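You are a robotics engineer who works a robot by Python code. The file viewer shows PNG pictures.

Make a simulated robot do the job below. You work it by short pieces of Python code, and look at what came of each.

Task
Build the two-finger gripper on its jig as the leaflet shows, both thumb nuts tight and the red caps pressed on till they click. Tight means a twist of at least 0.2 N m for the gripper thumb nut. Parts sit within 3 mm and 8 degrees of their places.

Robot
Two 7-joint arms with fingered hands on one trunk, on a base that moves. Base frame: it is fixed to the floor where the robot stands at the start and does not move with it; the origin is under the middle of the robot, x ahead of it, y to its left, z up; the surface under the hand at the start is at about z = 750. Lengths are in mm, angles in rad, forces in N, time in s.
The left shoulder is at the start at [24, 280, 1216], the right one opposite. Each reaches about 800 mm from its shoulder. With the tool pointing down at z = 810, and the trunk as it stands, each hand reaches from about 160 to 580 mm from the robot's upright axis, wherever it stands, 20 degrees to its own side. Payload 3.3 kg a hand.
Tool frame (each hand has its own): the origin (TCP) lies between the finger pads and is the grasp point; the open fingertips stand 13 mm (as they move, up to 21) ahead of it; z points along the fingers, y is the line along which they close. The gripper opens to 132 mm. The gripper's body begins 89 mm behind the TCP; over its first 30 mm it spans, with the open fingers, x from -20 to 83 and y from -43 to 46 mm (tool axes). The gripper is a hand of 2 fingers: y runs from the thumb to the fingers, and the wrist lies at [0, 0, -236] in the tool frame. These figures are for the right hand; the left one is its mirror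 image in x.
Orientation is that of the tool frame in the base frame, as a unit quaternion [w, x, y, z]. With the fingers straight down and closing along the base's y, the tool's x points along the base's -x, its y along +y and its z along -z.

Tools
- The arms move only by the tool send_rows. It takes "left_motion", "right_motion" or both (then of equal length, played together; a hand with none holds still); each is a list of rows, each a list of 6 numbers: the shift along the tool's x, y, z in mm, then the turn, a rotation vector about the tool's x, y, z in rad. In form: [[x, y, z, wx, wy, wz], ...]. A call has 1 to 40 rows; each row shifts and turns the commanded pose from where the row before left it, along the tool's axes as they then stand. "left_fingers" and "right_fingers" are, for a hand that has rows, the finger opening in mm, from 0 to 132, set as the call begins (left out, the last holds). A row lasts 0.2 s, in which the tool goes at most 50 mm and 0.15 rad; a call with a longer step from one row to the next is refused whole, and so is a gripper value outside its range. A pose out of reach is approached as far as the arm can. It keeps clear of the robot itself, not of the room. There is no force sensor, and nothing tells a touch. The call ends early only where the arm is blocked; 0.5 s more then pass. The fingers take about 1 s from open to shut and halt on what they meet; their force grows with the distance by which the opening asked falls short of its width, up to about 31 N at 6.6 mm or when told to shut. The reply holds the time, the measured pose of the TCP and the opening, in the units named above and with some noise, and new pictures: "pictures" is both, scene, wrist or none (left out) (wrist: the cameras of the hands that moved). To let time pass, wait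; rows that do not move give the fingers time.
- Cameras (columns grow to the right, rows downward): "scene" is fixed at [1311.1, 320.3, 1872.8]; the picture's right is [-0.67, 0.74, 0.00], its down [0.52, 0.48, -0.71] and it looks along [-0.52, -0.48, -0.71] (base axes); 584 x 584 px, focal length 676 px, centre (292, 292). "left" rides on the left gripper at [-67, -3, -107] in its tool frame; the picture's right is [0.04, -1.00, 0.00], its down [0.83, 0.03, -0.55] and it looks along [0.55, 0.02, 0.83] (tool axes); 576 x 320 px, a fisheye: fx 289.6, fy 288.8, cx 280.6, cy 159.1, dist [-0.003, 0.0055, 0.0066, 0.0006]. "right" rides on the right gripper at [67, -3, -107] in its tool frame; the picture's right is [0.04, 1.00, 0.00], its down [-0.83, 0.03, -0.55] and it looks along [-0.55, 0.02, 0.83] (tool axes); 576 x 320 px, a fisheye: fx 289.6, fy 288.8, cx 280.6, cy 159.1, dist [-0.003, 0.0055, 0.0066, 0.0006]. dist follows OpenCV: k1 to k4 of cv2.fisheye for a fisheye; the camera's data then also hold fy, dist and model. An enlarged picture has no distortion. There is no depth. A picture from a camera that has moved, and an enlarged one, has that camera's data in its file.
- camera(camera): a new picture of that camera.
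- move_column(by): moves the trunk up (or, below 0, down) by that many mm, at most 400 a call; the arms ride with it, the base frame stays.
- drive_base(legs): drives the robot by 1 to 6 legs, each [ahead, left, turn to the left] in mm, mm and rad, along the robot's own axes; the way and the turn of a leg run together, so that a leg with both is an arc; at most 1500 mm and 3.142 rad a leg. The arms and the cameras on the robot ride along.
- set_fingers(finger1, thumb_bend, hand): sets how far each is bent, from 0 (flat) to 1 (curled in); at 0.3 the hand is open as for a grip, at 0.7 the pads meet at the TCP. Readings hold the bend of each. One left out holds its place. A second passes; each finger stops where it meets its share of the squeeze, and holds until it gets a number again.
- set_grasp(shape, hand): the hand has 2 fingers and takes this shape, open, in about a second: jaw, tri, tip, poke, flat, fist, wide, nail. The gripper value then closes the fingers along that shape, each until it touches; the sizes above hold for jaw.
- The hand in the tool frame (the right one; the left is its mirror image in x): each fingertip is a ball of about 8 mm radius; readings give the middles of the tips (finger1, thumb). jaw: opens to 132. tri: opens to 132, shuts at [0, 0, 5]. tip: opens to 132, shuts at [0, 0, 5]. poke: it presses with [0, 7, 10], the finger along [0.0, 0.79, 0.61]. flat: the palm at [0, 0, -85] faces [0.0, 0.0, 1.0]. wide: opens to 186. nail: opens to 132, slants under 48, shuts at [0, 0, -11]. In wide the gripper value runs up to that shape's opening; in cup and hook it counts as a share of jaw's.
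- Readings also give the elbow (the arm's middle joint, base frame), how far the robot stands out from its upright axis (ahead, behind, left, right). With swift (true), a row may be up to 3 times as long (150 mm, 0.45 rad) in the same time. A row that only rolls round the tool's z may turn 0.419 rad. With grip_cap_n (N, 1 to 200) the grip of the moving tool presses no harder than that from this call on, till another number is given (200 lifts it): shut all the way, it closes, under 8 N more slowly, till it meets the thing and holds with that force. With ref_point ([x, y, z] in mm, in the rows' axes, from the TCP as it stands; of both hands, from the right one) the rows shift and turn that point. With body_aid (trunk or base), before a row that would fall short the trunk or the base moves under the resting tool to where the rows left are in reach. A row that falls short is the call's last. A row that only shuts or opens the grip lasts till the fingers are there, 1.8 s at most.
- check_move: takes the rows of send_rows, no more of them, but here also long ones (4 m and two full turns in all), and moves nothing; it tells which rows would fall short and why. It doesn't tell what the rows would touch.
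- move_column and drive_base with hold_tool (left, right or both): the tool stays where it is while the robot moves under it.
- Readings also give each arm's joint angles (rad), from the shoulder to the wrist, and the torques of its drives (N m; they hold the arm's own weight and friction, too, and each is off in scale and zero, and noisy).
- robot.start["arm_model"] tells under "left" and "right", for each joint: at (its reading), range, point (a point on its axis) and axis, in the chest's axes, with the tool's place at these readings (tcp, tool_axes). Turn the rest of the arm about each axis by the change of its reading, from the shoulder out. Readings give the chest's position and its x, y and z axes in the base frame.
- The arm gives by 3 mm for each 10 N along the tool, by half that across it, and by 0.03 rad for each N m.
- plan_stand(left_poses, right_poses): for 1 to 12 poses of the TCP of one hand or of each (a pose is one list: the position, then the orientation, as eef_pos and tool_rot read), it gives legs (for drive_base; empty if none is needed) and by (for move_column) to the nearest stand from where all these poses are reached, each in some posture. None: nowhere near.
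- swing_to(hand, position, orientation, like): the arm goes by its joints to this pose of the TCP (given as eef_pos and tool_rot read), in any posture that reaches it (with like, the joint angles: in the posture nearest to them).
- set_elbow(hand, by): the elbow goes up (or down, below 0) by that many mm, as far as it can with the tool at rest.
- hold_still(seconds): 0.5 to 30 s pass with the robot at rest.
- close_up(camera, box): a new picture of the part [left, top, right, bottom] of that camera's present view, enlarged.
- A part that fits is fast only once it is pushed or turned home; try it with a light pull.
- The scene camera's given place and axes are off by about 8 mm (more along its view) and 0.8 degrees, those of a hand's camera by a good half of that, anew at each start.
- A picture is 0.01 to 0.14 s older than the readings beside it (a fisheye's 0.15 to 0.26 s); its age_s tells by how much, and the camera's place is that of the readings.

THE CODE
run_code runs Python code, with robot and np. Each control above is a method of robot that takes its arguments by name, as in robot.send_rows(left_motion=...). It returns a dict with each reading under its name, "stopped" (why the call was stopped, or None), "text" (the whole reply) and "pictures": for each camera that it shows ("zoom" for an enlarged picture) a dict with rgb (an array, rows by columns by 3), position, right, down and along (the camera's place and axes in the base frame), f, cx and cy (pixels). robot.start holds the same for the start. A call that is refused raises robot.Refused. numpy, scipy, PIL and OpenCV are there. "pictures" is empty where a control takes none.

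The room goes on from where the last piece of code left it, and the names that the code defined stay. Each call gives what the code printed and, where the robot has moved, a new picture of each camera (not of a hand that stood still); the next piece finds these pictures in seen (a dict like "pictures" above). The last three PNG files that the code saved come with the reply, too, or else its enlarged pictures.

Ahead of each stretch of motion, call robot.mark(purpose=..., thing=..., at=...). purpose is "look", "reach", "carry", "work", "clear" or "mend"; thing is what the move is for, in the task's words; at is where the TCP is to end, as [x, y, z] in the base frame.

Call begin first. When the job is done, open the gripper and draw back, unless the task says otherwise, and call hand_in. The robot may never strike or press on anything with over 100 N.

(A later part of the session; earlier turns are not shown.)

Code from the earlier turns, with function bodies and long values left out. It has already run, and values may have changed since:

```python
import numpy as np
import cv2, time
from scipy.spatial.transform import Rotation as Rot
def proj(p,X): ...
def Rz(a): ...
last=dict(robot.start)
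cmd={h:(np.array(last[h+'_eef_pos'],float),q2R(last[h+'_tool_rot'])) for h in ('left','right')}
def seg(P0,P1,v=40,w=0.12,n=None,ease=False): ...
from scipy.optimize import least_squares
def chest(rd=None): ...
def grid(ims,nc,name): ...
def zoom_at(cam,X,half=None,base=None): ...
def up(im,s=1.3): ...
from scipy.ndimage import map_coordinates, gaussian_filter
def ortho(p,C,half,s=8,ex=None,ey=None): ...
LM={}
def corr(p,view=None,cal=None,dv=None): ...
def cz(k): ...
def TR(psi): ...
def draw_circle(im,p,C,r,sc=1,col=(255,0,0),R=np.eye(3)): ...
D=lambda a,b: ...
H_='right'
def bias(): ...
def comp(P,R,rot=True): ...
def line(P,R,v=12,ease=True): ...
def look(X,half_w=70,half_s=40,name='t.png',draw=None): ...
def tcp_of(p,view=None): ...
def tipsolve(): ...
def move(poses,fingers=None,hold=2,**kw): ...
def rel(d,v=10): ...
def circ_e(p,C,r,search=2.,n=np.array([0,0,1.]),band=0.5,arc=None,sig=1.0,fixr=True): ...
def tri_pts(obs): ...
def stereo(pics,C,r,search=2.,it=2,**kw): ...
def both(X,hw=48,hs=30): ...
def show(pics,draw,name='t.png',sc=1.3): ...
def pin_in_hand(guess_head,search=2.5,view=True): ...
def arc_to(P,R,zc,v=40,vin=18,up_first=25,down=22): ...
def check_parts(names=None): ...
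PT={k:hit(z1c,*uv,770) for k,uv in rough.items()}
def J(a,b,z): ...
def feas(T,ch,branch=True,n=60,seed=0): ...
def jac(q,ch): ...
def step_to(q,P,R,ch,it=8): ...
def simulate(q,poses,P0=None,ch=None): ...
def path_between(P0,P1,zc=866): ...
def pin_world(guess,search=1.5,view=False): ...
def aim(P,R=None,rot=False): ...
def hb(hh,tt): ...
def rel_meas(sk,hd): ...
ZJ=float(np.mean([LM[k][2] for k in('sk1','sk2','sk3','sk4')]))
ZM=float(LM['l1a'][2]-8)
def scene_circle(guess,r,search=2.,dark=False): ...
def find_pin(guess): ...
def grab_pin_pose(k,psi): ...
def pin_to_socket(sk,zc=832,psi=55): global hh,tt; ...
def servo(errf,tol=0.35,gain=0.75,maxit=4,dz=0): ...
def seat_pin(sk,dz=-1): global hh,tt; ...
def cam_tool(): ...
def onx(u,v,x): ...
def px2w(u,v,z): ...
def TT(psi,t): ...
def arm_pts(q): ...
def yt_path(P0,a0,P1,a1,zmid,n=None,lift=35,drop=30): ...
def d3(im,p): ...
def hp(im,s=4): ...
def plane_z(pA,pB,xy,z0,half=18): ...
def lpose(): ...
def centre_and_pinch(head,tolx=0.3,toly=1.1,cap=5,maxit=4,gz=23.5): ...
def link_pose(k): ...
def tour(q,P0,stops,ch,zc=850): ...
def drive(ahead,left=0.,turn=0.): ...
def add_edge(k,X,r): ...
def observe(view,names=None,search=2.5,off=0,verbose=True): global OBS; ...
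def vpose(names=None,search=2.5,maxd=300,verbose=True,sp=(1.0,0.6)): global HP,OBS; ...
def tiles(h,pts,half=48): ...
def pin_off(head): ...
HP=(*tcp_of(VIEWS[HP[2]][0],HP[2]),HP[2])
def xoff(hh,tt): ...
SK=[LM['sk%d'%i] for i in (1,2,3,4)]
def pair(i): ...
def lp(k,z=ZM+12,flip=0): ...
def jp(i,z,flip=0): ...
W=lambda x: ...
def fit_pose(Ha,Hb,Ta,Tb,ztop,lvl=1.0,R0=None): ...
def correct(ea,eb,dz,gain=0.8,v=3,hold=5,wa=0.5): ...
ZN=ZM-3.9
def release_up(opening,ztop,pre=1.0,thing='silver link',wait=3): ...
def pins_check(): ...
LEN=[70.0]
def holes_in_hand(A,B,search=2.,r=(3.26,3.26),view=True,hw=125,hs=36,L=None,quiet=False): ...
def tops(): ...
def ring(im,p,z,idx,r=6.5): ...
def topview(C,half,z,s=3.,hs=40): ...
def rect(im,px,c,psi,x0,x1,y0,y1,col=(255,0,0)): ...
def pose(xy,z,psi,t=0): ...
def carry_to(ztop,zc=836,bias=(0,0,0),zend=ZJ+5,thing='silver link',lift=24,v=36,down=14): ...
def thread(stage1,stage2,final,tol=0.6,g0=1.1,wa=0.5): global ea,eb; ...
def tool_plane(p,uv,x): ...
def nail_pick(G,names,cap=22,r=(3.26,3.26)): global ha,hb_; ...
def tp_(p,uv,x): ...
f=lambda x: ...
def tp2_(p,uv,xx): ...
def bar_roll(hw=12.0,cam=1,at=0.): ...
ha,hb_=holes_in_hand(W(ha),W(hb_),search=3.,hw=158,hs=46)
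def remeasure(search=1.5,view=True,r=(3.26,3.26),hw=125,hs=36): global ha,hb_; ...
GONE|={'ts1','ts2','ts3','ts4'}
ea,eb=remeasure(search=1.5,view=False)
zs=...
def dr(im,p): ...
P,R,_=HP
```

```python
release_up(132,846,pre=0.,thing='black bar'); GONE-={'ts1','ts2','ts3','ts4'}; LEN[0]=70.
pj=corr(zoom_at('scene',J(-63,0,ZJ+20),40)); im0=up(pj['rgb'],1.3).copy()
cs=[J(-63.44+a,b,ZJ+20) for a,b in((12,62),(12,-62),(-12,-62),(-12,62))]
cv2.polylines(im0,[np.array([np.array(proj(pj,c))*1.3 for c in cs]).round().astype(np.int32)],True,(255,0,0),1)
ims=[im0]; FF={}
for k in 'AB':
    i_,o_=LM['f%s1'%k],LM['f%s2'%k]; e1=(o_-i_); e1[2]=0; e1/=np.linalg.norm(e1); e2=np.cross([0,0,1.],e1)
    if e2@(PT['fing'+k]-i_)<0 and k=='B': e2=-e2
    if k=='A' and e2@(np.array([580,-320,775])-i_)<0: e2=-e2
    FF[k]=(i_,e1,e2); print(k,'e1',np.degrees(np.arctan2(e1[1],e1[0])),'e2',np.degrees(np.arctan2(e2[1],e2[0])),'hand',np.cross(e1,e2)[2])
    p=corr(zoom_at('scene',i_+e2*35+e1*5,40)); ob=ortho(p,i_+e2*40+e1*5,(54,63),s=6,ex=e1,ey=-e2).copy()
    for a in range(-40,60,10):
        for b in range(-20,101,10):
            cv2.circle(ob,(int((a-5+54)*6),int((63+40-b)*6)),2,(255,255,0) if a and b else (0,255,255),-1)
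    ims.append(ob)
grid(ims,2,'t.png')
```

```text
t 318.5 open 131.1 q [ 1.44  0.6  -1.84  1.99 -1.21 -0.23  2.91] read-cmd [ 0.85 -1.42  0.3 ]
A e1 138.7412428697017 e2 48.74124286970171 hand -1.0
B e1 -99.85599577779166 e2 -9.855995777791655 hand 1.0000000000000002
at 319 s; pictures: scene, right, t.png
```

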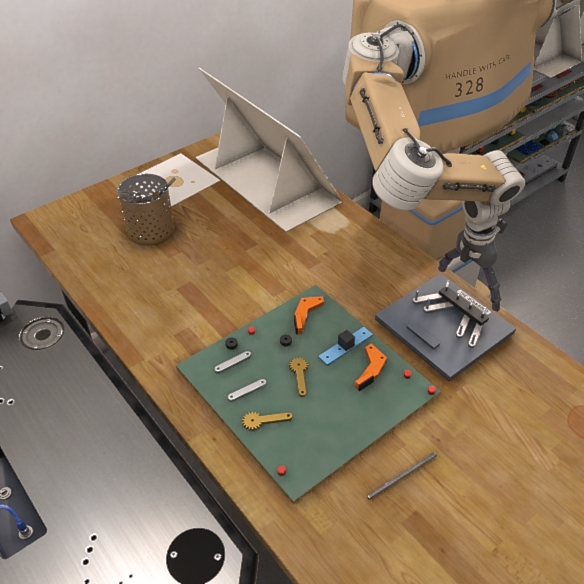

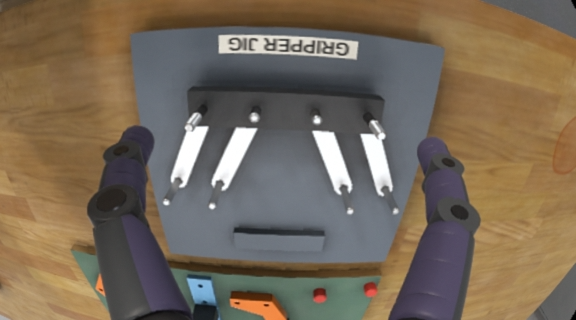

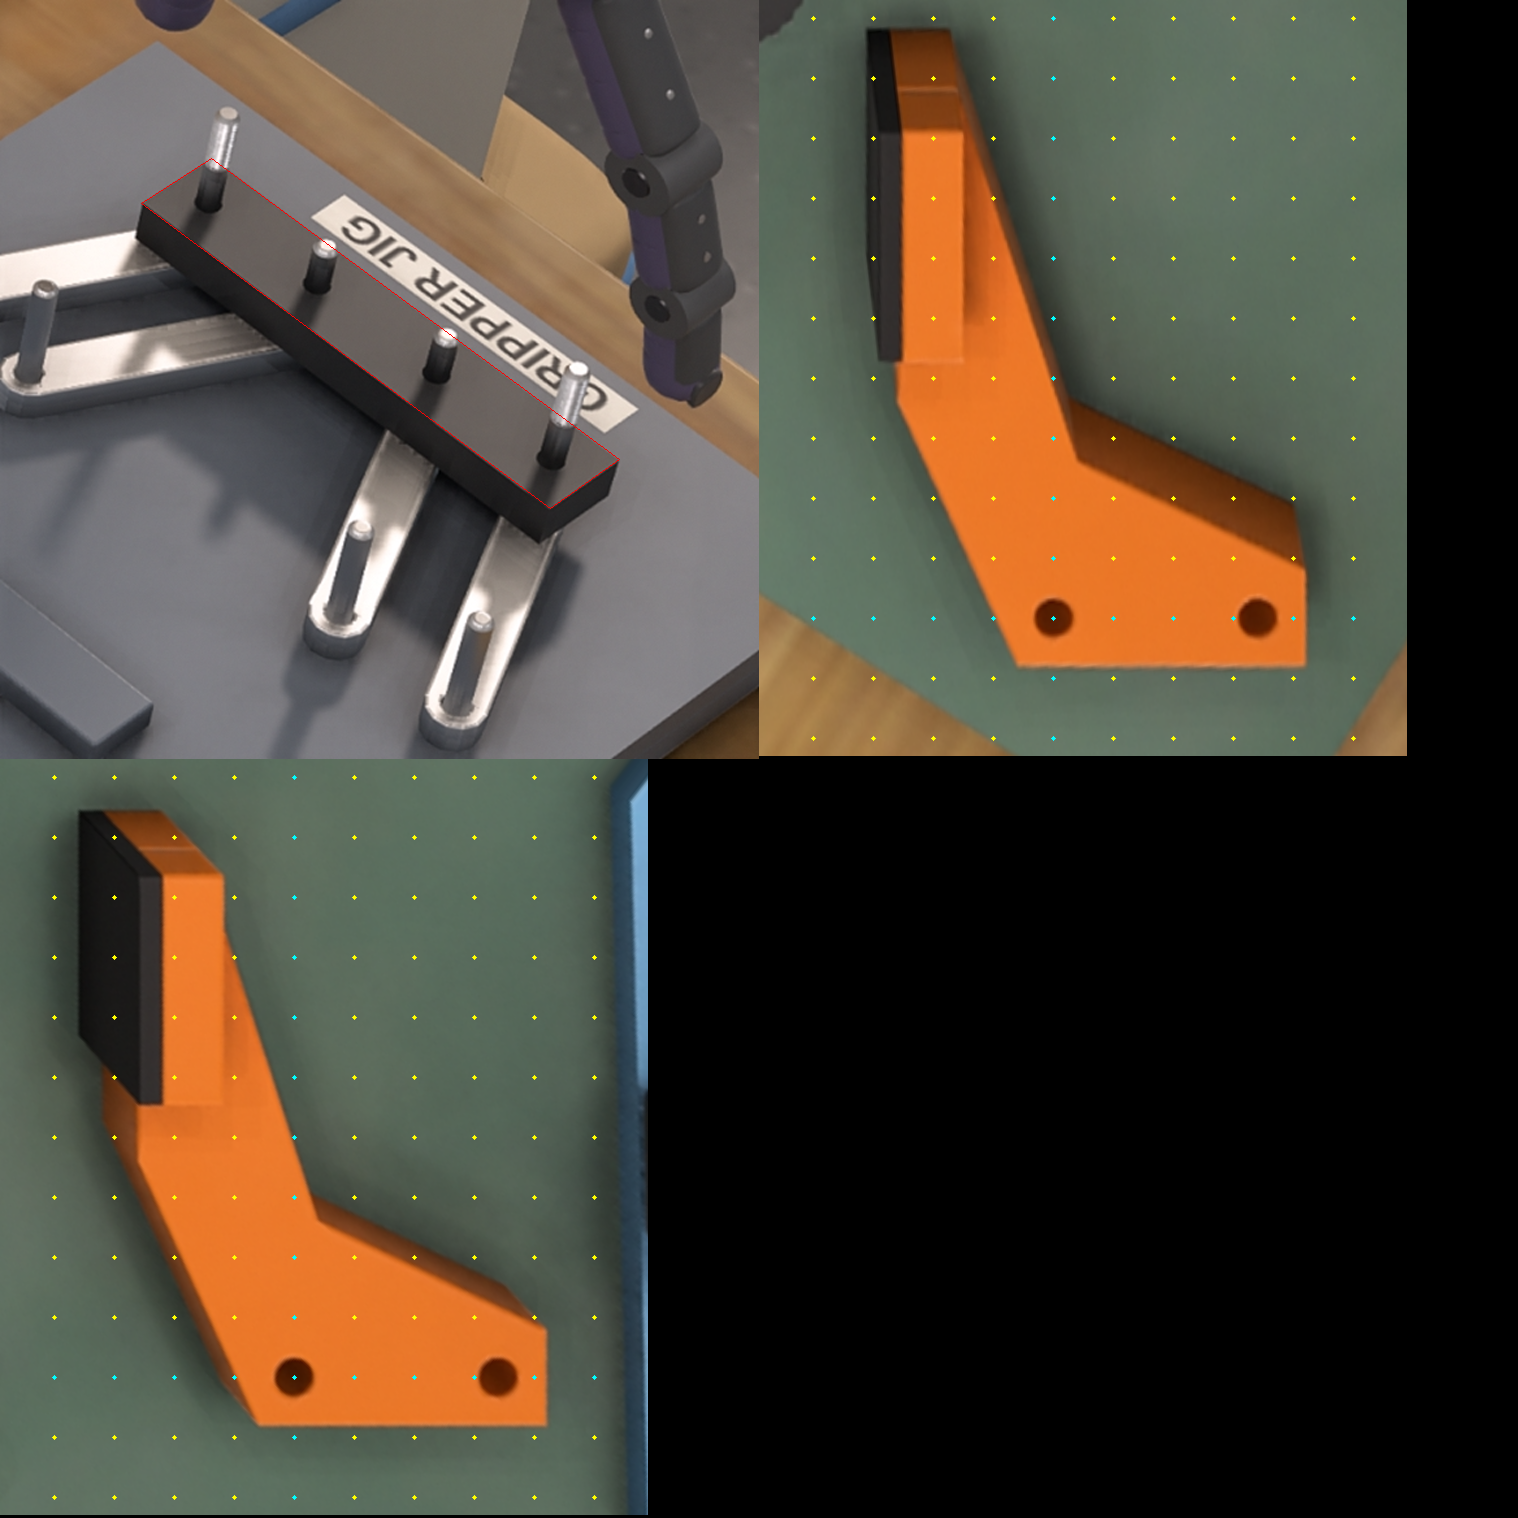

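```python
OUT=np.array([(-6,-8),(42,-8),(42,8),(4,26),(-16,88),(-26,88),(-26,36)],float); GC=np.array([-10.5,31.2]); NN=np.array([-0.358,0.933])
def fgrip(fr,z,flip=0):
    i_,e1,e2=fr; c=i_+GC[0]*e1+GC[1]*e2; n=NN[0]*e1+NN[1]*e2; psi=np.degrees(np.arctan2(n[1],n[0]))+flip
    return (np.r_[c[:2],z],TR(psi))
jx=J(1,0,0)-J(0,0,0); jy=J(0,1,0)-J(0,0,0)
FJ={'B':(SK[1],-jy,jx),'A':(SK[2],jy,jx)}
q0=np.array(last['right_joint angles'])
for fl in (0,180):
    print(fl); tour(q0,cmd[H_],[('fB',fgrip(FF['B'],ZN)),('hov',fgrip(FJ['B'],ZJ+40)),('fBJ',fgrip(FJ['B'],ZJ+4)),('fA',fgrip(FF['A'],ZN,fl)),('hov',fgrip(FJ['A'],ZJ+40,fl)),('fAJ',fgrip(FJ['A'],ZJ+4,fl)),('l1',lp('l1',ZN,fl)),('J',jp(3,ZJ+17) if fl==0 else jp(0,ZJ+17,180))],chest(),zc=845)
```

```text
0
     fB [ 1.3   1.07 -2.05  1.47 -0.84 -0.07  1.61] 0.0 0.18
     hov [ 1.38  0.85 -1.98  2.04 -1.12 -0.37  2.33] 0.0 0.28
     fBJ [ 1.29  0.81 -2.    1.93 -1.02 -0.41  2.23] 0.0 0.29
     fA [ 1.34  1.62 -2.46  2.   -0.47 -0.37  1.05] 0.0 0.11
     hov [ 1.41  0.73 -1.93  1.72 -1.12 -0.2   2.89] 0.0 0.08
     fAJ [ 1.33  0.69 -1.95  1.61 -1.03 -0.22  2.82] 0.0 0.07
     l1 [ 1.22  1.47 -2.44  1.12 -0.37  0.39  1.58] 0.0 0.09
     J [ 1.38  0.47 -1.97  1.5  -1.07 -0.15  2.15] 0.0 0.17
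180
     fB [ 1.3   1.07 -2.05  1.47 -0.84 -0.07  1.61] 0.0 0.18
     hov [ 1.38  0.85 -1.98  2.04 -1.12 -0.37  2.33] 0.0 0.28
     fBJ [ 1.29  0.81 -2.    1.93 -1.02 -0.41  2.23] 0.0 0.29
     fA [-0.44  0.13  1.03  1.78 -1.47 -1.11  3.  ] 78.4 0.0
     hov [ 0.23  0.27 -0.37  1.75  0.86 -2.01  3.  ] 77.0 0.0
     fAJ [ 0.2   0.18 -0.3   1.64  0.87 -1.87  2.92] 15.4 0.0
     l1 [ 0.12  0.46  1.34  1.14 -0.16 -1.62  2.01] 44.5 0.0
     J [ 0.14  0.46 -0.88  1.95  1.47 -2.01  3.  ] 41.1 0.0
at 319 s; pictures: none, as the robot has not moved
```

```python
G=fgrip(FF['B'],ZN)
robot.mark(purpose='reach',thing='orange finger',at=[float(x) for x in G[0]])
move(arc_to(G[0]+[0,0,22],G[1],856,v=42,vin=16,up_first=8),fingers=31,hold=6); vpose(); print(last['right_fingertips'],last['right_opening'],'err',G[1].T@(HP[0]-G[0]))
def outline(im,p,fr,z=0,col=(255,0,0)):
    i_,e1,e2=fr; e3=np.cross(e1,e2); e3*=np.sign(e3[2])
    for poly,h in ((OUT,0),(np.array([(-30,50),(-16,50),(-16,88),(-30,88.)]),8)):
        cv2.polylines(im,[(np.array([proj(p,i_+a*e1+b*e2+(z+h)*e3) for a,b in poly])*1.3*16).round().astype(np.int32)],True,col,1,cv2.LINE_AA,4)
show(both(np.r_[G[0][:2],ZM+12],hw=158,hs=46),lambda im,p:outline(im,p,FF['B']))
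```

```text
t 322.2 open 33.0 q [ 1.34  1.12 -2.01  1.56 -0.92 -0.1   1.63] read-cmd [-0.69  0.17 -0.42]
R106 nB:0.05 bl4:0.03 fB2:0.03 fB1:0.04 l1a:0.04 l1b:0.03 gA1:0.13 l2a:0.07 l2b:0.05 capC:0.14 | P [ 562.41 -131.29  780.52] P-cmd [-0.38  0.18 -0.4 ] rot [-0.1  -0.01  0.13]
[[0.4, 23.0, -11.3], [0.2, -24.5, -11.9]] 33.0 err [  0.34   0.25 -21.6 ]
at 322 s; pictures: scene, right, t.png
```

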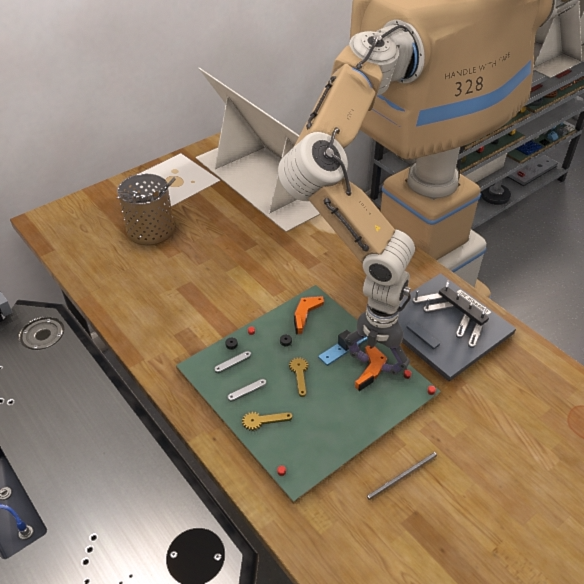

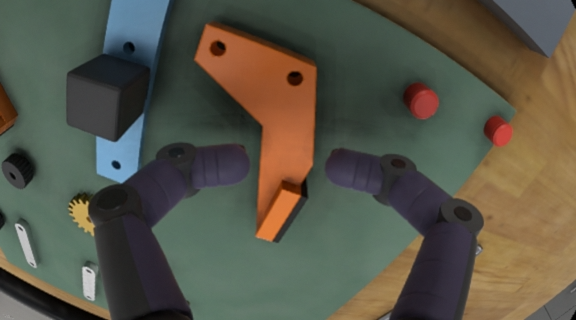

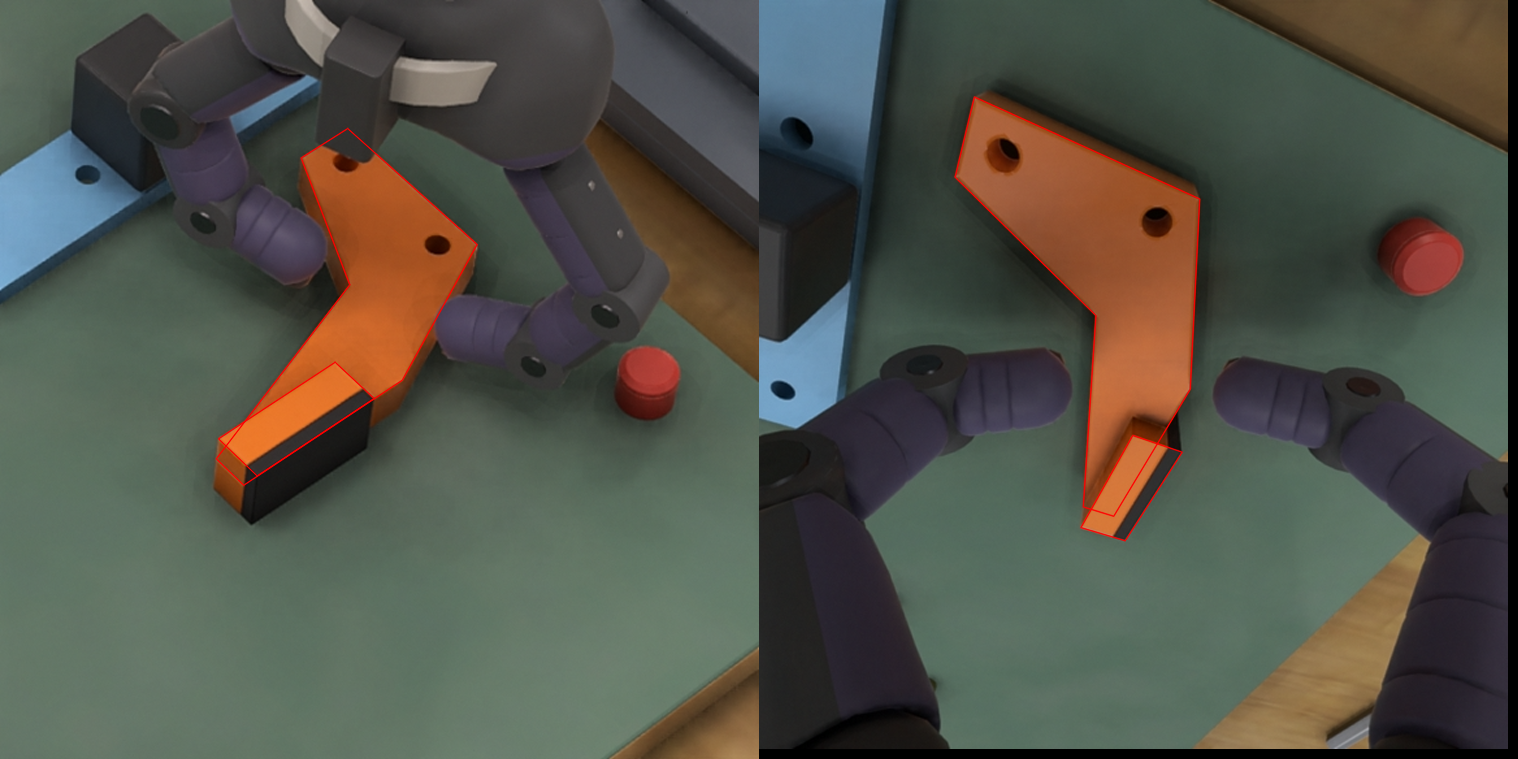

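```python
def poly_pts(poly,z,closed=True,step=2.0,trim=1.2):
    poly=np.asarray(poly,float); X=[];T=[]
    for a,b in zip(poly,np.roll(poly,-1,0)) if closed else zip(poly[:-1],poly[1:]):
        L=np.linalg.norm(b-a); t=(b-a)/L
        for s_ in np.arange(trim,L-trim+1e-6,step): X.append([*(a+t*s_),z]); T.append([*t,0])
    return X,T
def circ_pts(c,r,z,n=16):
    th=np.linspace(0,2*np.pi,n,endpoint=False)
    return [[c[0]+r*np.cos(t),c[1]+r*np.sin(t),z] for t in th],[[-np.sin(t),np.cos(t),0] for t in th]
def model(*parts): return np.array(sum([p[0] for p in parts],[])),np.array(sum([p[1] for p in parts],[]))
def finger_model(sg):
    m=lambda P_:[(sg*a,b) for a,b in P_]
    return model(poly_pts(m([(-26,36),(-6,-8),(42,-8),(42,8),(4,26),(-8,63.2)]),0,False),poly_pts(m([(-30,50),(-16,50),(-16,88),(-30,88)]),8),poly_pts(m([(-26,52),(-26,86)]),8,False),circ_pts((0,0),3.26,0),circ_pts((sg*34,0),3.26,0))
def fit_model(pics,pose_,M,search=(2.,1.,.5),prior=(4.,4.),verbose=True):
    t0,R0=pose_; X,T=M; c0=X.mean(0); x=np.zeros(6)
    def tf(x): R=Rot.from_rotvec(np.radians(x[3:])).as_matrix()@R0; return t0+R0@c0+x[:3]-R@c0,R
    ims=[np.sqrt(gaussian_filter(np.asarray(p['rgb'],np.float32),(0.8,0.8,0))+10) for p in pics]
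    for sr in search:
        t,R=tf(x); Xw=t+X@R.T; Tw=T@R.T; obs=[]
        for p,im in zip(pics,ims):
            uv=proj(p,Xw); tv=proj(p,Xw+0.3*Tw)-uv; tv/=np.linalg.norm(tv,axis=1)[:,None]; nv=np.stack([-tv[:,1],tv[:,0]],1)
            sc=p['f']/np.linalg.norm(Xw-p['position'],axis=1); s_=np.linspace(-sr,sr,61)
            Q=uv[:,None]+nv[:,None]*(s_[None,:]*sc[:,None])[...,None]
            v=sum(np.stack([map_coordinates(im[...,c],[(Q+k*tv[:,None]*sc[:,None,None])[...,1],(Q+k*tv[:,None]*sc[:,None,None])[...,0]],order=1,mode='nearest') for c in range(3)],-1) for k in(-.4,0,.4))/3
            g=np.linalg.norm(np.gradient(v,s_,axis=1),axis=2); g=gaussian_filter(g,(0,1.0)); j=(g*(1-0.35*(s_/sr)**2)).argmax(1); gm=g[np.arange(len(j)),j]
            ok=(j>1)&(j<59)&(gm>0.6)&(uv.min(1)>3)&(uv[:,0]<im.shape[1]-3)&(uv[:,1]<im.shape[0]-3)
            obs.append((p,ok,Q[np.arange(len(j)),j][ok],nv[ok],sc[ok]))
        def res(x):
            t,R=tf(x); Xw=t+X@R.T
            return [((proj(p,Xw[ok])-q)*n).sum(1)/sc for p,ok,q,n,sc in obs]
        o=least_squares(lambda x:np.r_[np.concatenate(res(x))/max(.08,sr*.12),x[:3]/prior[0],x[3:]/prior[1]],x,loss='cauchy'); x=o.x
    if verbose: print('  model fit d',np.round(x,2),'inliers',['%d/%d'%((np.abs(r_)<.15).sum(),len(X)) for r_ in res(x)])
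    return tf(x)
def draw_model(im,p,pose_,M):
    for u,v in proj(p,pose_[0]+M[0]@pose_[1].T): cv2.circle(im,(int(u*1.3*16),int(v*1.3*16)),20,(0,255,255),-1,cv2.LINE_AA,4)
def part_pics(c): return both(c,hw=150,hs=40)
# part frame: x=sg*e1, y=e2, z up
SG={'A':-1,'B':1}
def fpose(fr,sg,z): i_,e1,e2=fr; return (np.r_[i_[:2],z],np.array([sg*e1,e2,[0,0,1.]]).T)
MOD=finger_model(1); Tw=fit_model(part_pics(np.r_[G[0][:2],ZM+12]),fpose(FF['B'],1,ZM+12),MOD)
e=HP[0]-G[0]; move(rel([-0.4*e[0],-0.4*e[1],-(cmd[H_][0][2]-G[0][2])-1.2],v=5),hold=1)
move([cmd[H_]],fingers=0,hold=5,grip_cap_n=6); GONE|={'fB1','fB2'}; move([cmd[H_]],fingers=0,hold=3,grip_cap_n=24)
vpose(); print(last['right_fingertips'],last['right_opening'])
def track(Tw=None,search=(2.,1.,.5),view=True):
    """refit the held part; keeps its pose in the hand in TH"""
    global TH
    P,R,_=HP; Tw=Tw or (P+R@TH[0],R@TH[1]); pics=part_pics(Tw[0]+Tw[1]@MOD[0].mean(0))
    Tw=fit_model(pics,Tw,MOD,search); TH=(R.T@(Tw[0]-P),R.T@Tw[1])
    print('  part at',Tw[0],'over jig %.1f'%(Tw[0][2]-ZJ),'tilt',np.degrees(Tw[1][:2,2]),'in hand',TH[0])
    if view: show(pics,lambda im,p:draw_model(im,p,Tw,MOD))
    return Tw
Tw=track(Tw)
```

```text
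model fit d [-0.01 -0.05  0.06 -0.27  0.09 -0.05] inliers ['156/188', '188/188']
t 323.9 open 29.5 q [ 1.27  1.08 -2.01  1.49 -0.85 -0.09  1.61] read-cmd [ 0.66 -2.86  0.58]
t 325.2 open 21.8 q [ 1.28  1.08 -2.01  1.49 -0.85 -0.09  1.61] read-cmd [ 0.86 -2.66  0.88]
t 326.1 open 20.0 q [ 1.28  1.08 -2.01  1.49 -0.85 -0.09  1.61] read-cmd [ 0.86 -2.86  1.08]
R107 bl4:0.10 l1a:0.03 l1b:0.03 gA1:0.01 l2a:0.01 l2b:0.06 capC:0.04 | P [ 562.85 -132.38  758.94] P-cmd [-0.09 -0.84  1.22] rot [-0.22 -0.02  0.12]
[[0.2, 16.5, -12.0], [0.0, -19.7, -11.7]] 20.0
  model fit d [ 0.87 -2.02  0.08 -0.08 -0.02 -0.22] inliers ['143/188', '183/188']
  part at [ 531.13 -138.41  774.97] over jig 4.1 tilt [0.06 0.36] in hand [ 32.29   0.21 -16.01]
at 326 s; pictures: scene, right, t.png
```

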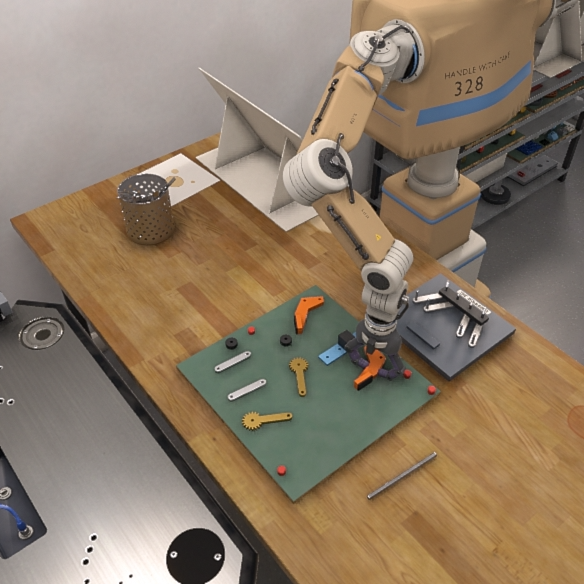

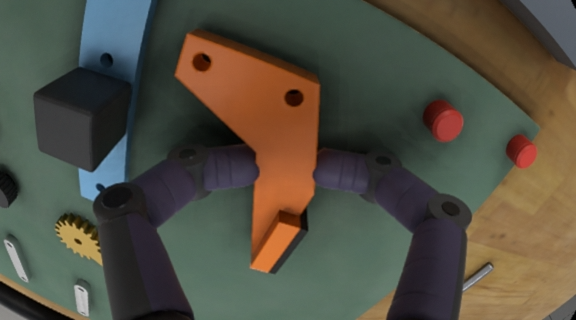

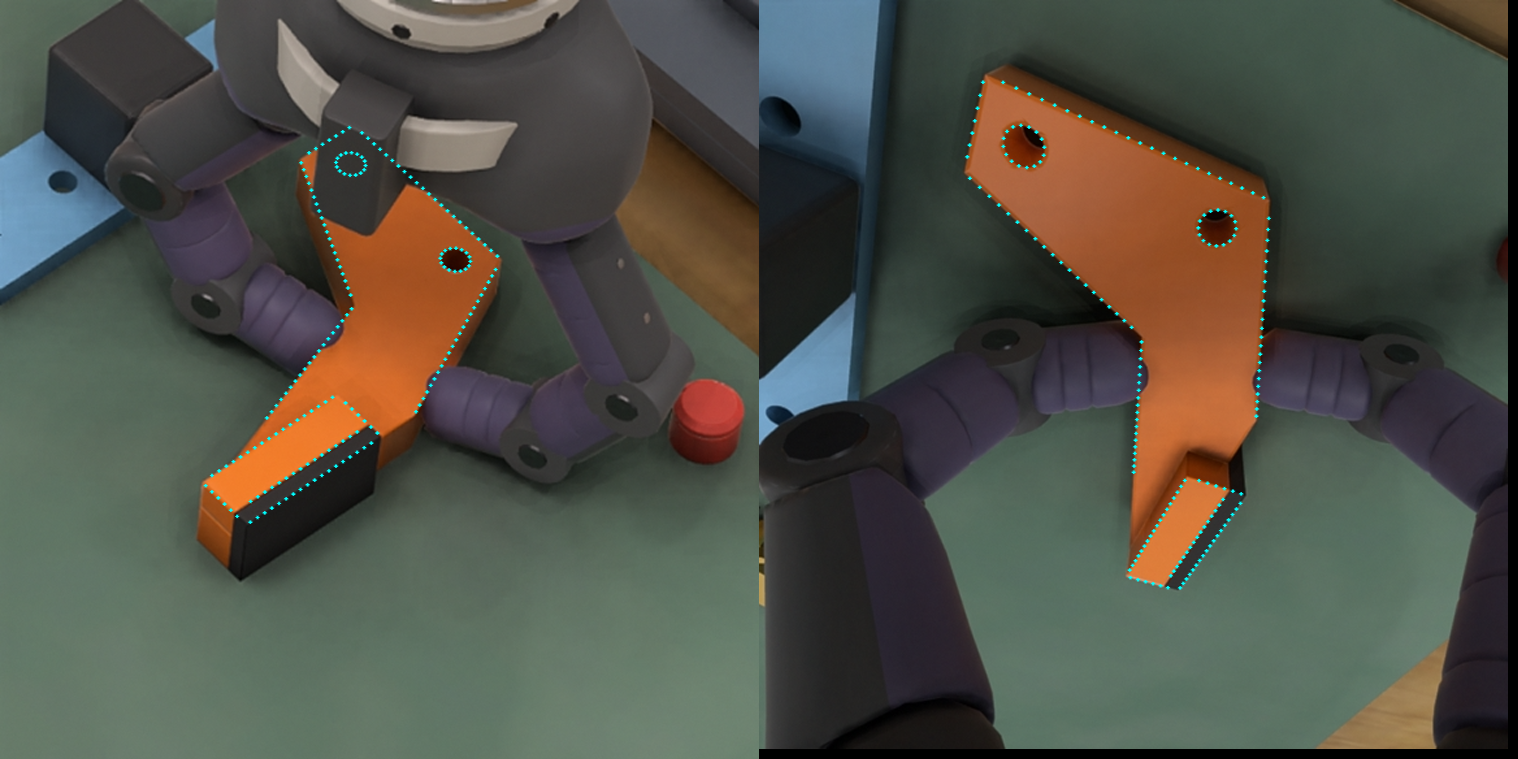

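```python
pins_check()
OFF=np.array([-0.4,0.1,0.6])
def tool_for(Tt): R=Tt[1]@TH[1].T; return Tt[0]-R@TH[0],R
def target_from(Xa,Xb,local_b,z):
    """level pose with the part's origin over Xa and local_b (along +-x or y) over Xb, errors shared"""
    d=(Xb-Xa)[:2]; ang=np.arctan2(d[1],d[0])-np.arctan2(local_b[1],local_b[0]); R=Rz(np.degrees(ang)); m=(Xa+Xb)/2-R@np.r_[local_b[:2],0]/2
    return np.r_[m[:2],z],R
def perr(Tw):
    """errors of both holes (at the part's underside) from their posts"""
    es=[(Tw[0]+Tw[1]@np.r_[h[:2],-THK]-X) for h,X in zip(HOLES,POSTS)]
    print('  hole errors',[np.round(e[:2],2) for e in es],'underside over jig',[round(float((Tw[0]+Tw[1]@np.r_[h[:2],-THK])[2]-ZJ),1) for h in HOLES]); return es
def carry_part(zunder,zc,thing,zend,lift=24,slow=10,v=36):
    Tt=target_from(POSTS[0],POSTS[1],HOLES[1]-HOLES[0],ZJ+zunder+THK); Tt=(Tt[0]-Tt[1]@np.r_[HOLES[0][:2],0],Tt[1]); P_,R_=tool_for(Tt); P_=P_-OFF
    robot.mark(purpose='carry',thing=thing,at=[float(x) for x in P_+[0,0,zend-zunder]])
    p0,R0=cmd[H_]; lf_=seg((p0,R0),(p0+[0,0,lift],R0),v=8); sv=cmd[H_]; cmd[H_]=lf_[-1]
    path=lf_+arc_to(P_+[0,0,slow],R_,zc,v=v,vin=12,up_first=10,down=8); cmd[H_]=sv
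    path+=[path[-1]]+seg(path[-1],(P_,R_),v=2.5)
    o,w,mm=simulate(np.array(last['right_joint angles']),path); print(len(path),o[-1],round(w,2),round(mm,2)); assert w<1
    if len(path)>34: move(path[:len(path)-20],hold=0); path=path[len(path)-20:]
    move(path,hold=5)
def steer(Tw,zunder,gain=0.6,v=2.5,hold=5,gr=0.7):
    P,R,_=HP; z0=(Tw[0]+Tw[1]@np.r_[np.mean(HOLES,0)[:2],-THK])[2]-ZJ
    Tt=target_from(POSTS[0],POSTS[1],HOLES[1]-HOLES[0],0); Tt=(Tt[0]-Tt[1]@np.r_[HOLES[0][:2],0],Tt[1])
    c=np.r_[np.mean(HOLES,0)[:2],-THK]; cw=Tw[0]+Tw[1]@c; e=cw-(Tt[0]+Tt[1]@c); e[2]=0
    Q=Rot.from_rotvec(gr*Rot.from_matrix(Tt[1]@Tw[1].T).as_rotvec()).as_matrix()
    p0,R0=cmd[H_]; p1=p0-gain*e+(Q@(P-cw)-(P-cw)); R1=Q@R0; dz=zunder-z0
    first=(p1+[0,0,max(dz,-1.)],R1)
    move([first]+(seg(first,(p1+[0,0,dz],R1),v=v) if dz<-1 else []),hold=hold)
def look(search=(2.,1.,.5),view=True):
    vpose(); Tw=track(search=search,view=view); return Tw,perr(Tw)
THK=12.; HOLES=[np.array([0.,0]),np.array([34.,0])]; POSTS=[LM['tp2'].copy(),LM['tp1'].copy()]
GONE|={'tp1','tp2'}
carry_part(41.0,836,'orange finger',8.); Tw,es=look()
```

```text
pin 1 [0.05 0.32] 0.72
  pin 2 [0.12 0.41] 0.81
  pin 3 [-0.02 -0.13] 0.67
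  pin 4 [-0.07  0.15] 0.83
17 [ 1.34  0.84 -1.95  2.03 -1.13 -0.38  2.32] 0.0 0.28
t 330.6 open 19.0 q [ 1.37  0.84 -1.97  2.05 -1.12 -0.38  2.34] read-cmd [-0.27 -0.99  0.75]
R108 fA1:0.03 fA2:0.03 nB:0.05 bl1:0.07 ts3:0.09 ts4:0.04 tp3:0.07 tp4:0.09 capC:0.14 | P [ 385.38 -139.22  808.45] P-cmd [-0.69  0.29  1.1 ] rot [-0.22  0.12 -0.07]
  model fit d [-0.2   0.53 -0.74 -0.54 -0.93 -0.09] inliers ['135/188', '171/188']
  part at [ 353.65 -145.28  823.23] over jig 52.3 tilt [-0.8   0.76] in hand [ 32.32   0.79 -14.74]
  hole errors [array([-0.25,  0.63]), array([-0.32,  0.76])] underside over jig [40.3, 40.7]
at 331 s; pictures: scene, right, t.png
```

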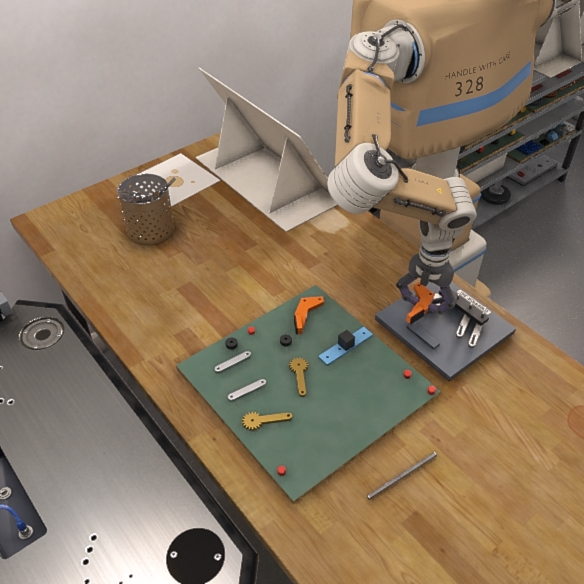

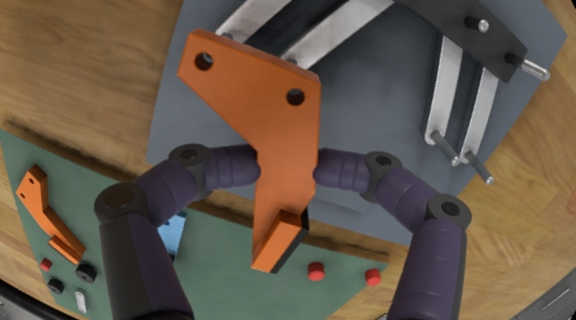

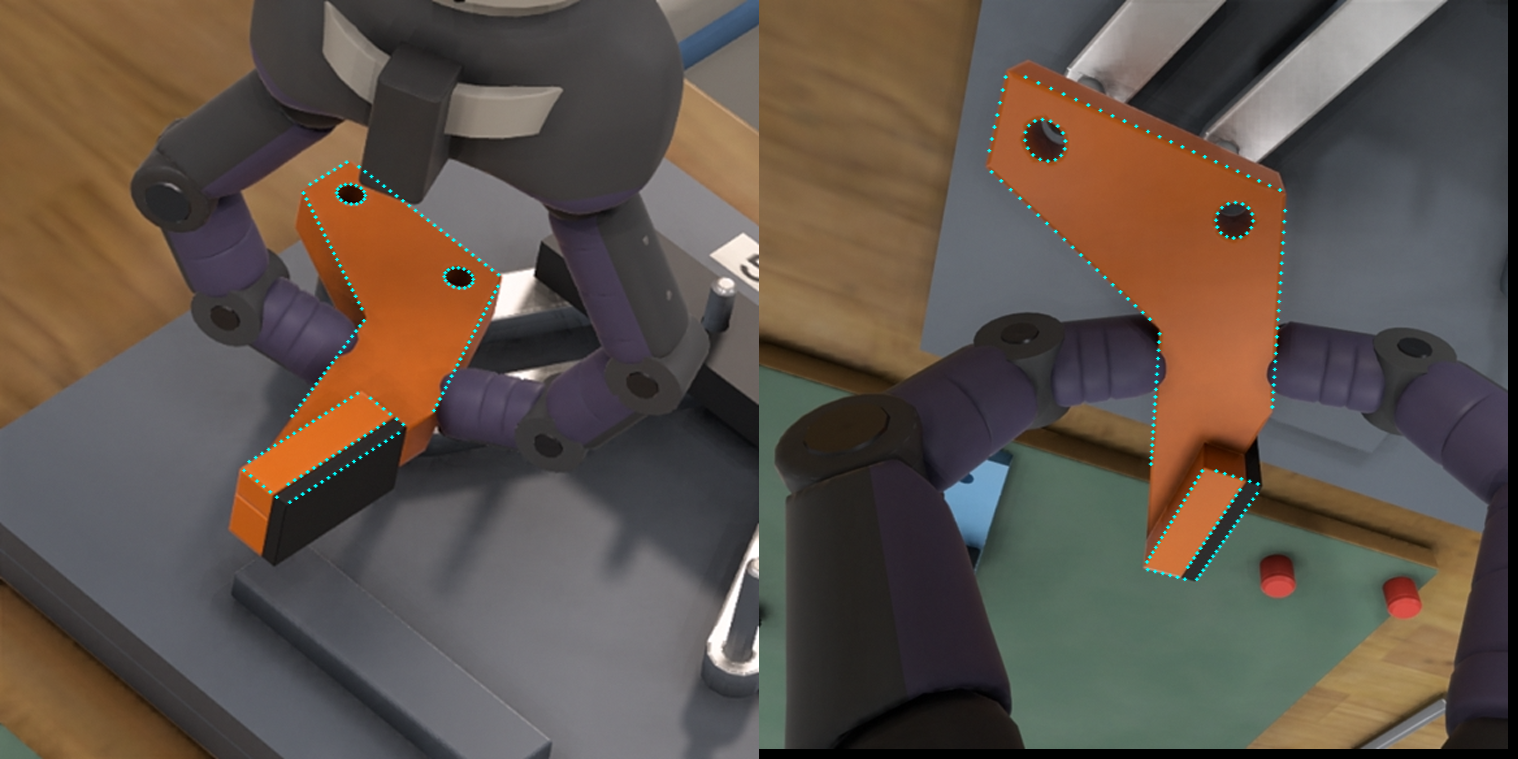

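```python
steer(Tw,29,gain=0.6,v=1.8); Tw,es=look(search=(3.,1.5,.5))
under=lambda Tw: np.array([(Tw[0]+Tw[1]@np.r_[h[:2],-THK])[2]-ZJ for h in HOLES])
assert under(Tw).max()<31.5 and np.abs(np.degrees(Tw[1][:2,2])).max()<2.5
POSTS=[SK[1].copy(),SK[0].copy()]
steer(Tw,7.8,gain=0.5,v=2.8,hold=4); Tw,es=look(search=(3.,1.5,.5))
```

```text
t 333.1 open 19.0 q [ 1.33  0.84 -1.98  2.02 -1.07 -0.41  2.29] read-cmd [-0.06  0.43  0.39]
R109 fA1:0.05 fA2:0.04 nB:0.06 bl1:0.07 ts3:0.07 ts4:0.03 tp3:0.08 capC:0.08 | P [ 385.76 -139.18  797.1 ] P-cmd [-0.41  0.65  1.38] rot [-0.04 -0.02 -0.21]
  model fit d [ 0.   -0.05  0.06  0.06  0.03  0.02] inliers ['143/188', '173/188']
  part at [ 354.13 -145.47  812.1 ] over jig 41.2 tilt [-0.36 -0.02] in hand [ 32.33   0.73 -14.82]
  hole errors [array([0.14, 0.61]), array([0.06, 0.73])] underside over jig [29.2, 29.2]
t 335.8 open 19.0 q [ 1.27  0.83 -1.99  1.96 -1.02 -0.43  2.22] read-cmd [ 1.32 -0.26  1.12]
R110 nB:0.04 ts3:0.02 tp3:0.17 capC:0.05 | P [ 385.99 -139.76  775.93] P-cmd [0.01 0.47 1.75] rot [-0.09 -0.17  0.12]
  model fit d [ 0.09 -0.04  0.02  0.16  0.41  0.  ] inliers ['145/188', '155/188']
  part at [ 354.52 -146.35  791.25] over jig 20.3 tilt [ 0.15 -0.12] in hand [ 32.26   0.69 -15.07]
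  hole errors [array([0.55, 0.16]), array([0.69, 0.14])] underside over jig [8.3, 8.3]
at 336 s; pictures: scene, right, t.png
```

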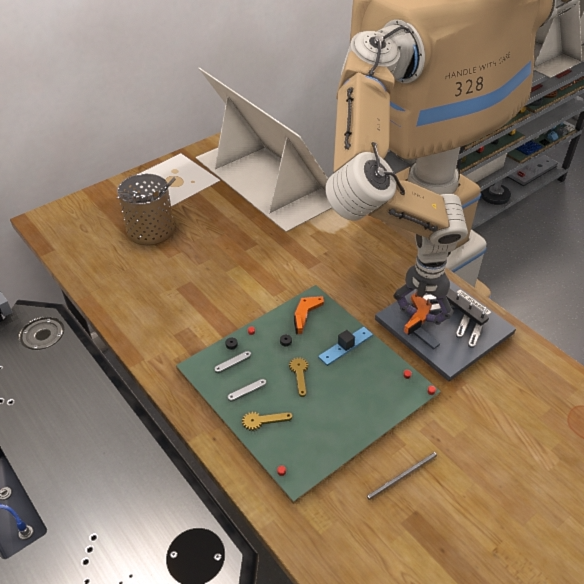

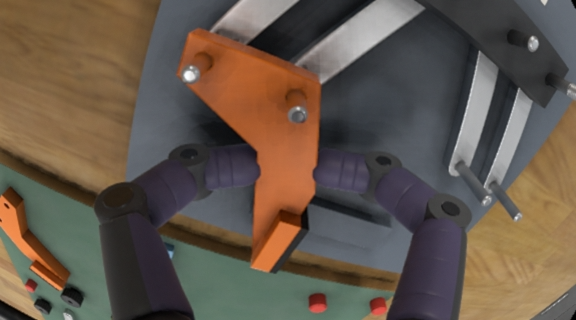

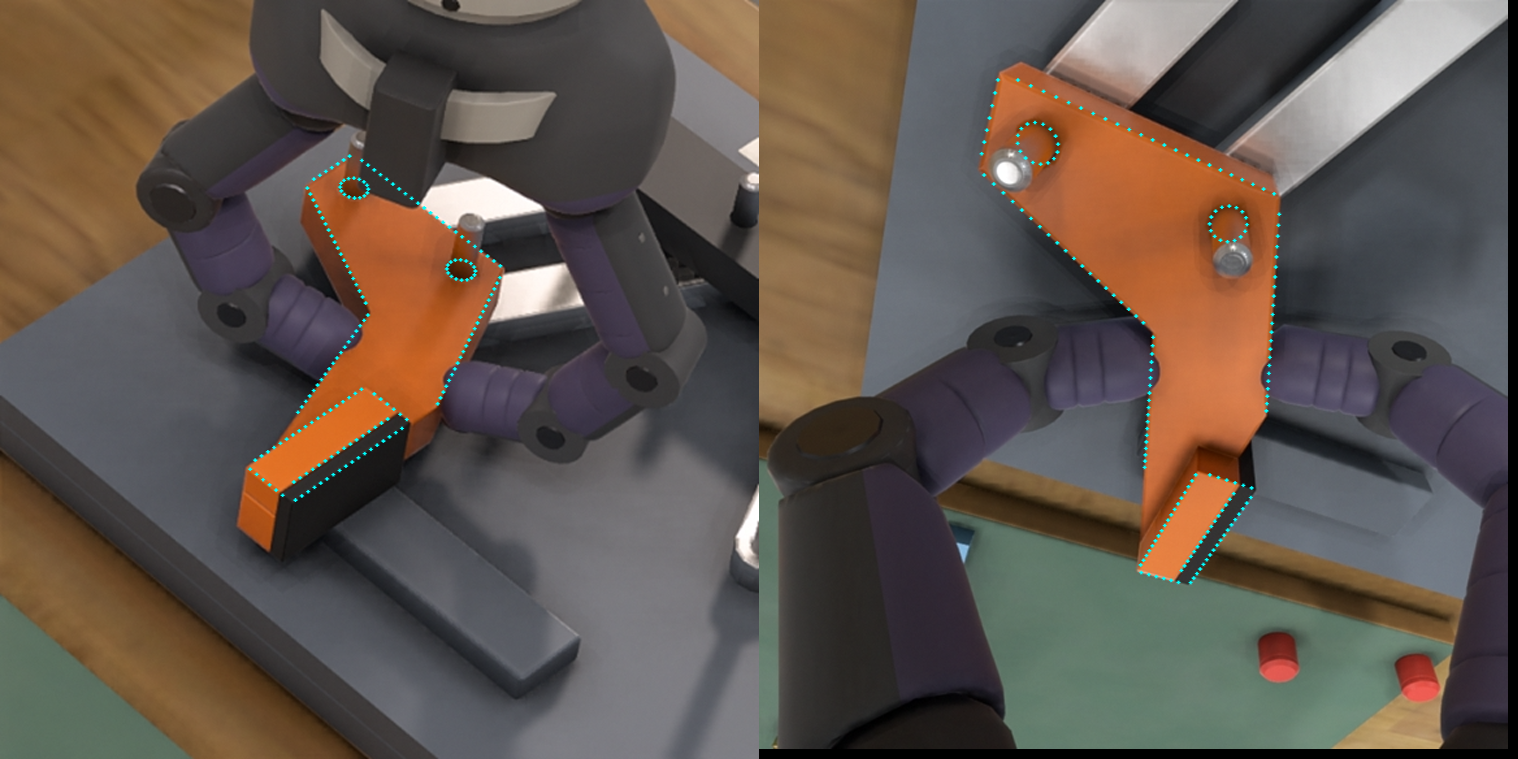

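```python
release_up(33,812,pre=0.5,thing='orange finger')
G=fgrip(FF['A'],ZN)
robot.mark(purpose='reach',thing='orange finger',at=[float(x) for x in G[0]])
move(arc_to(G[0]+[0.3,0,18],G[1],826,v=42,vin=16,up_first=6),hold=6); vpose(); print(last['right_fingertips'],last['right_opening'],'err',G[1].T@(HP[0]-G[0]))
pj=corr(zoom_at('scene',J(25,-45,ZJ+20),36)); TB=fit_model([pj],Tw,MOD,prior=(.5,1.)); print(TB[0],np.degrees(TB[1][:2,2]))
MB=MOD; MOD=finger_model(-1); pics=part_pics(np.r_[G[0][:2],ZM+12]); Tw=fit_model(pics,fpose(FF['A'],-1,ZM+12),MOD)
show([pj,pics[1]],lambda im,p:draw_model(im,p,*((TB,MB) if p is pj else (Tw,MOD))))
```

```text
t 338.5 open 31.5 q [ 1.36  0.87 -1.95  2.08 -1.13 -0.39  2.32] read-cmd [0.92 0.64 1.8 ]
t 341.5 open 31.5 q [ 1.13  1.7  -2.19  2.08 -0.54 -0.39  1.06] read-cmd [-0.84  0.13  0.28]
R111 fA1:0.01 fA2:0.02 nB:0.02 bl1:0.01 bl4:0.03 l1a:0.02 gA1:0.02 | P [ 543.96 -346.5   778.17] P-cmd [-0.37  1.03  1.25] rot [ 0.16  0.09 -0.23]
[[-0.2, 24.0, -11.6], [0.1, -25.3, -12.2]] 31.5 err [ -0.41   0.94 -19.25]
  model fit d [ 0.19  0.27  0.05 -0.02  0.05 -0.06] inliers ['148/188']
[ 354.71 -146.05  791.32] [ 0.21 -0.1 ]
  model fit d [ 0.   -0.02  0.06  0.08  0.06  0.02] inliers ['140/188', '188/188']
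at 342 s; pictures: scene, right, t.png
```

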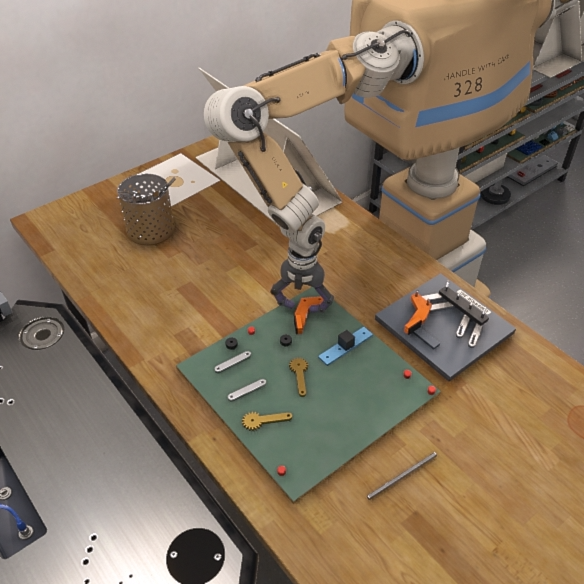

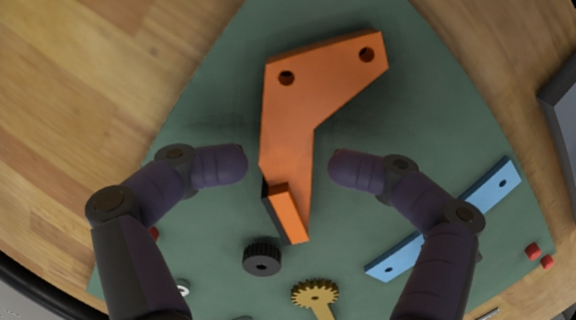

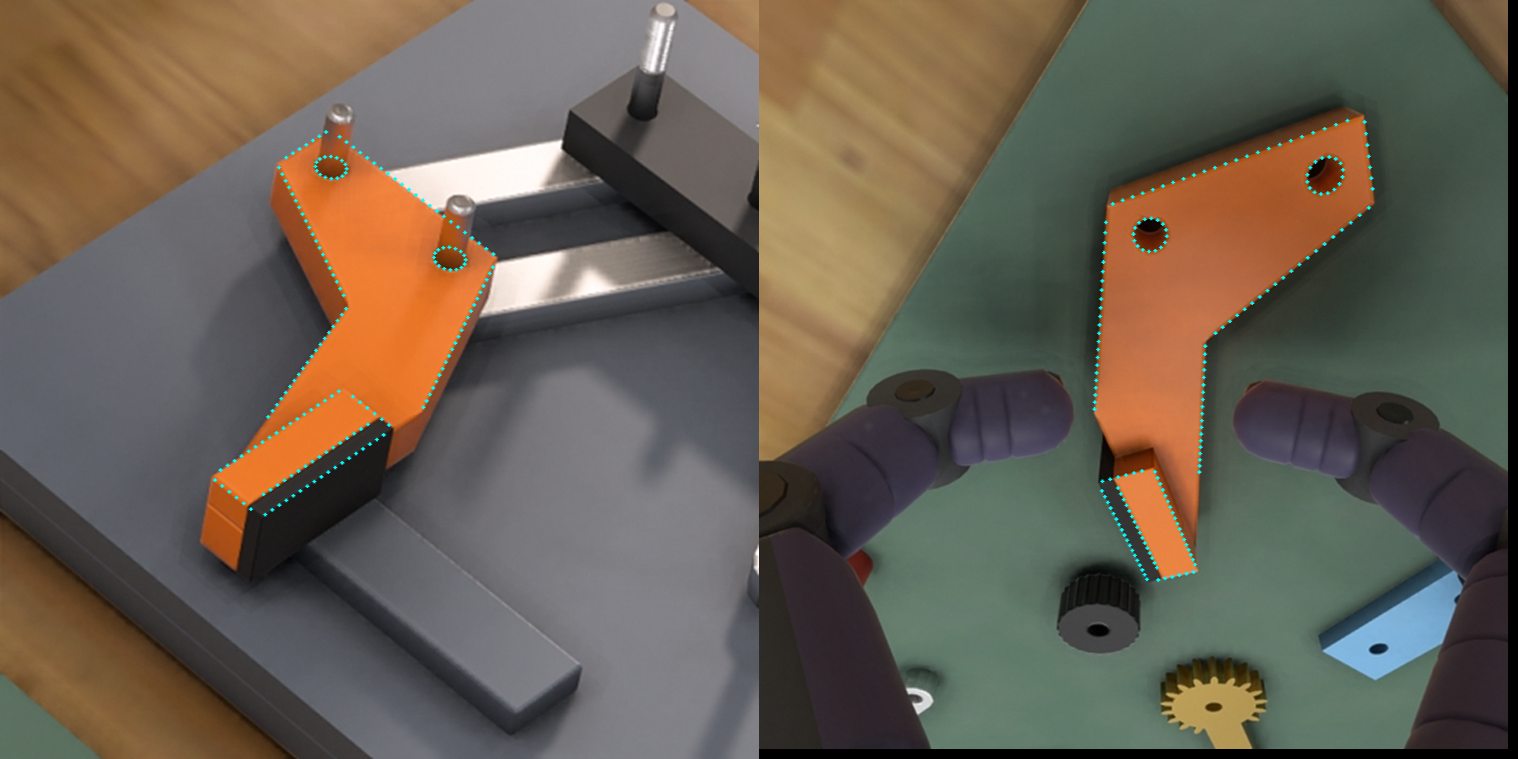

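```python
pins_check()
e=HP[0]-G[0]; move(rel([-0.4*e[0],-0.4*e[1],-(cmd[H_][0][2]-G[0][2])-1.4],v=5),hold=1)
move([cmd[H_]],fingers=0,hold=5,grip_cap_n=6); GONE|={'fA1','fA2'}; move([cmd[H_]],fingers=0,hold=3,grip_cap_n=24)
vpose(); print(last['right_fingertips'],last['right_opening']); Tw=track(Tw,search=(3.,1.5,.5))
assert TH[0][2]<-14.3 and np.abs(np.degrees(Tw[1][:2,2])).max()<1.5
HOLES=[np.array([0.,0]),np.array([-34.,0])]; POSTS=[LM['tp3'].copy(),LM['tp4'].copy()]; GONE|={'tp3','tp4'}
carry_part(41.5,834,'orange finger',8.,lift=32); Tw,es=look()
```

```text
pin 1 [0.36 0.17] 0.5
  pin 2 [0.16 0.16] 0.69
  pin 3 [-0.03 -0.13] 0.67
  pin 4 [-0.07  0.16] 0.83
t 342.9 open 33.8 q [ 1.09  1.63 -2.24  2.01 -0.44 -0.38  1.05] read-cmd [ 0.83  0.04 -0.42]
t 344.4 open 23.2 q [ 1.09  1.63 -2.24  2.01 -0.44 -0.38  1.05] read-cmd [ 1.03 -0.26 -0.92]
t 345.3 open 19.9 q [ 1.09  1.63 -2.24  2.01 -0.44 -0.38  1.05] read-cmd [1.03 0.14 0.18]
R112 nB:0.02 bl1:0.02 | P [ 545.08 -348.37  758.97] P-cmd [ 0.72 -0.43  1.45] rot [ 0.    0.09 -0.23]
[[-0.4, 17.1, -11.5], [0.0, -18.8, -12.1]] 19.9
  model fit d [ 0.97 -1.73 -0.03  0.02 -0.   -0.1 ] inliers ['121/188', '178/188']
  part at [ 516.51 -365.77  774.84] over jig 3.9 tilt [ 0.06 -0.1 ] in hand [ 33.41  -2.22 -15.82]
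21 [ 1.31  0.74 -1.78  1.69 -1.2  -0.24  2.84] 0.0 0.13
t 350.6 open 19.1 q [ 1.27  0.76 -1.71  1.72 -1.24 -0.28  2.85] read-cmd [ 0.16  1.14 -1.03]
R113 bl1:0.02 bl4:0.02 ts1:0.06 tp2:0.10 | P [398.47 -65.79 809.25] P-cmd [-0.78  1.15  1.32] rot [ 0.22 -0.03  0.24]
  model fit d [ 0.23  0.24 -0.53 -0.46 -0.14  0.05] inliers ['117/188', '154/188']
  part at [368.61 -51.01 824.52] over jig 53.6 tilt [-0.16  0.24] in hand [ 33.3   -1.94 -15.18]
  hole errors [array([-0.16,  1.15]), array([-0.36,  0.89])] underside over jig [41.6, 41.5]
at 351 s; pictures: scene, right, t.png
```

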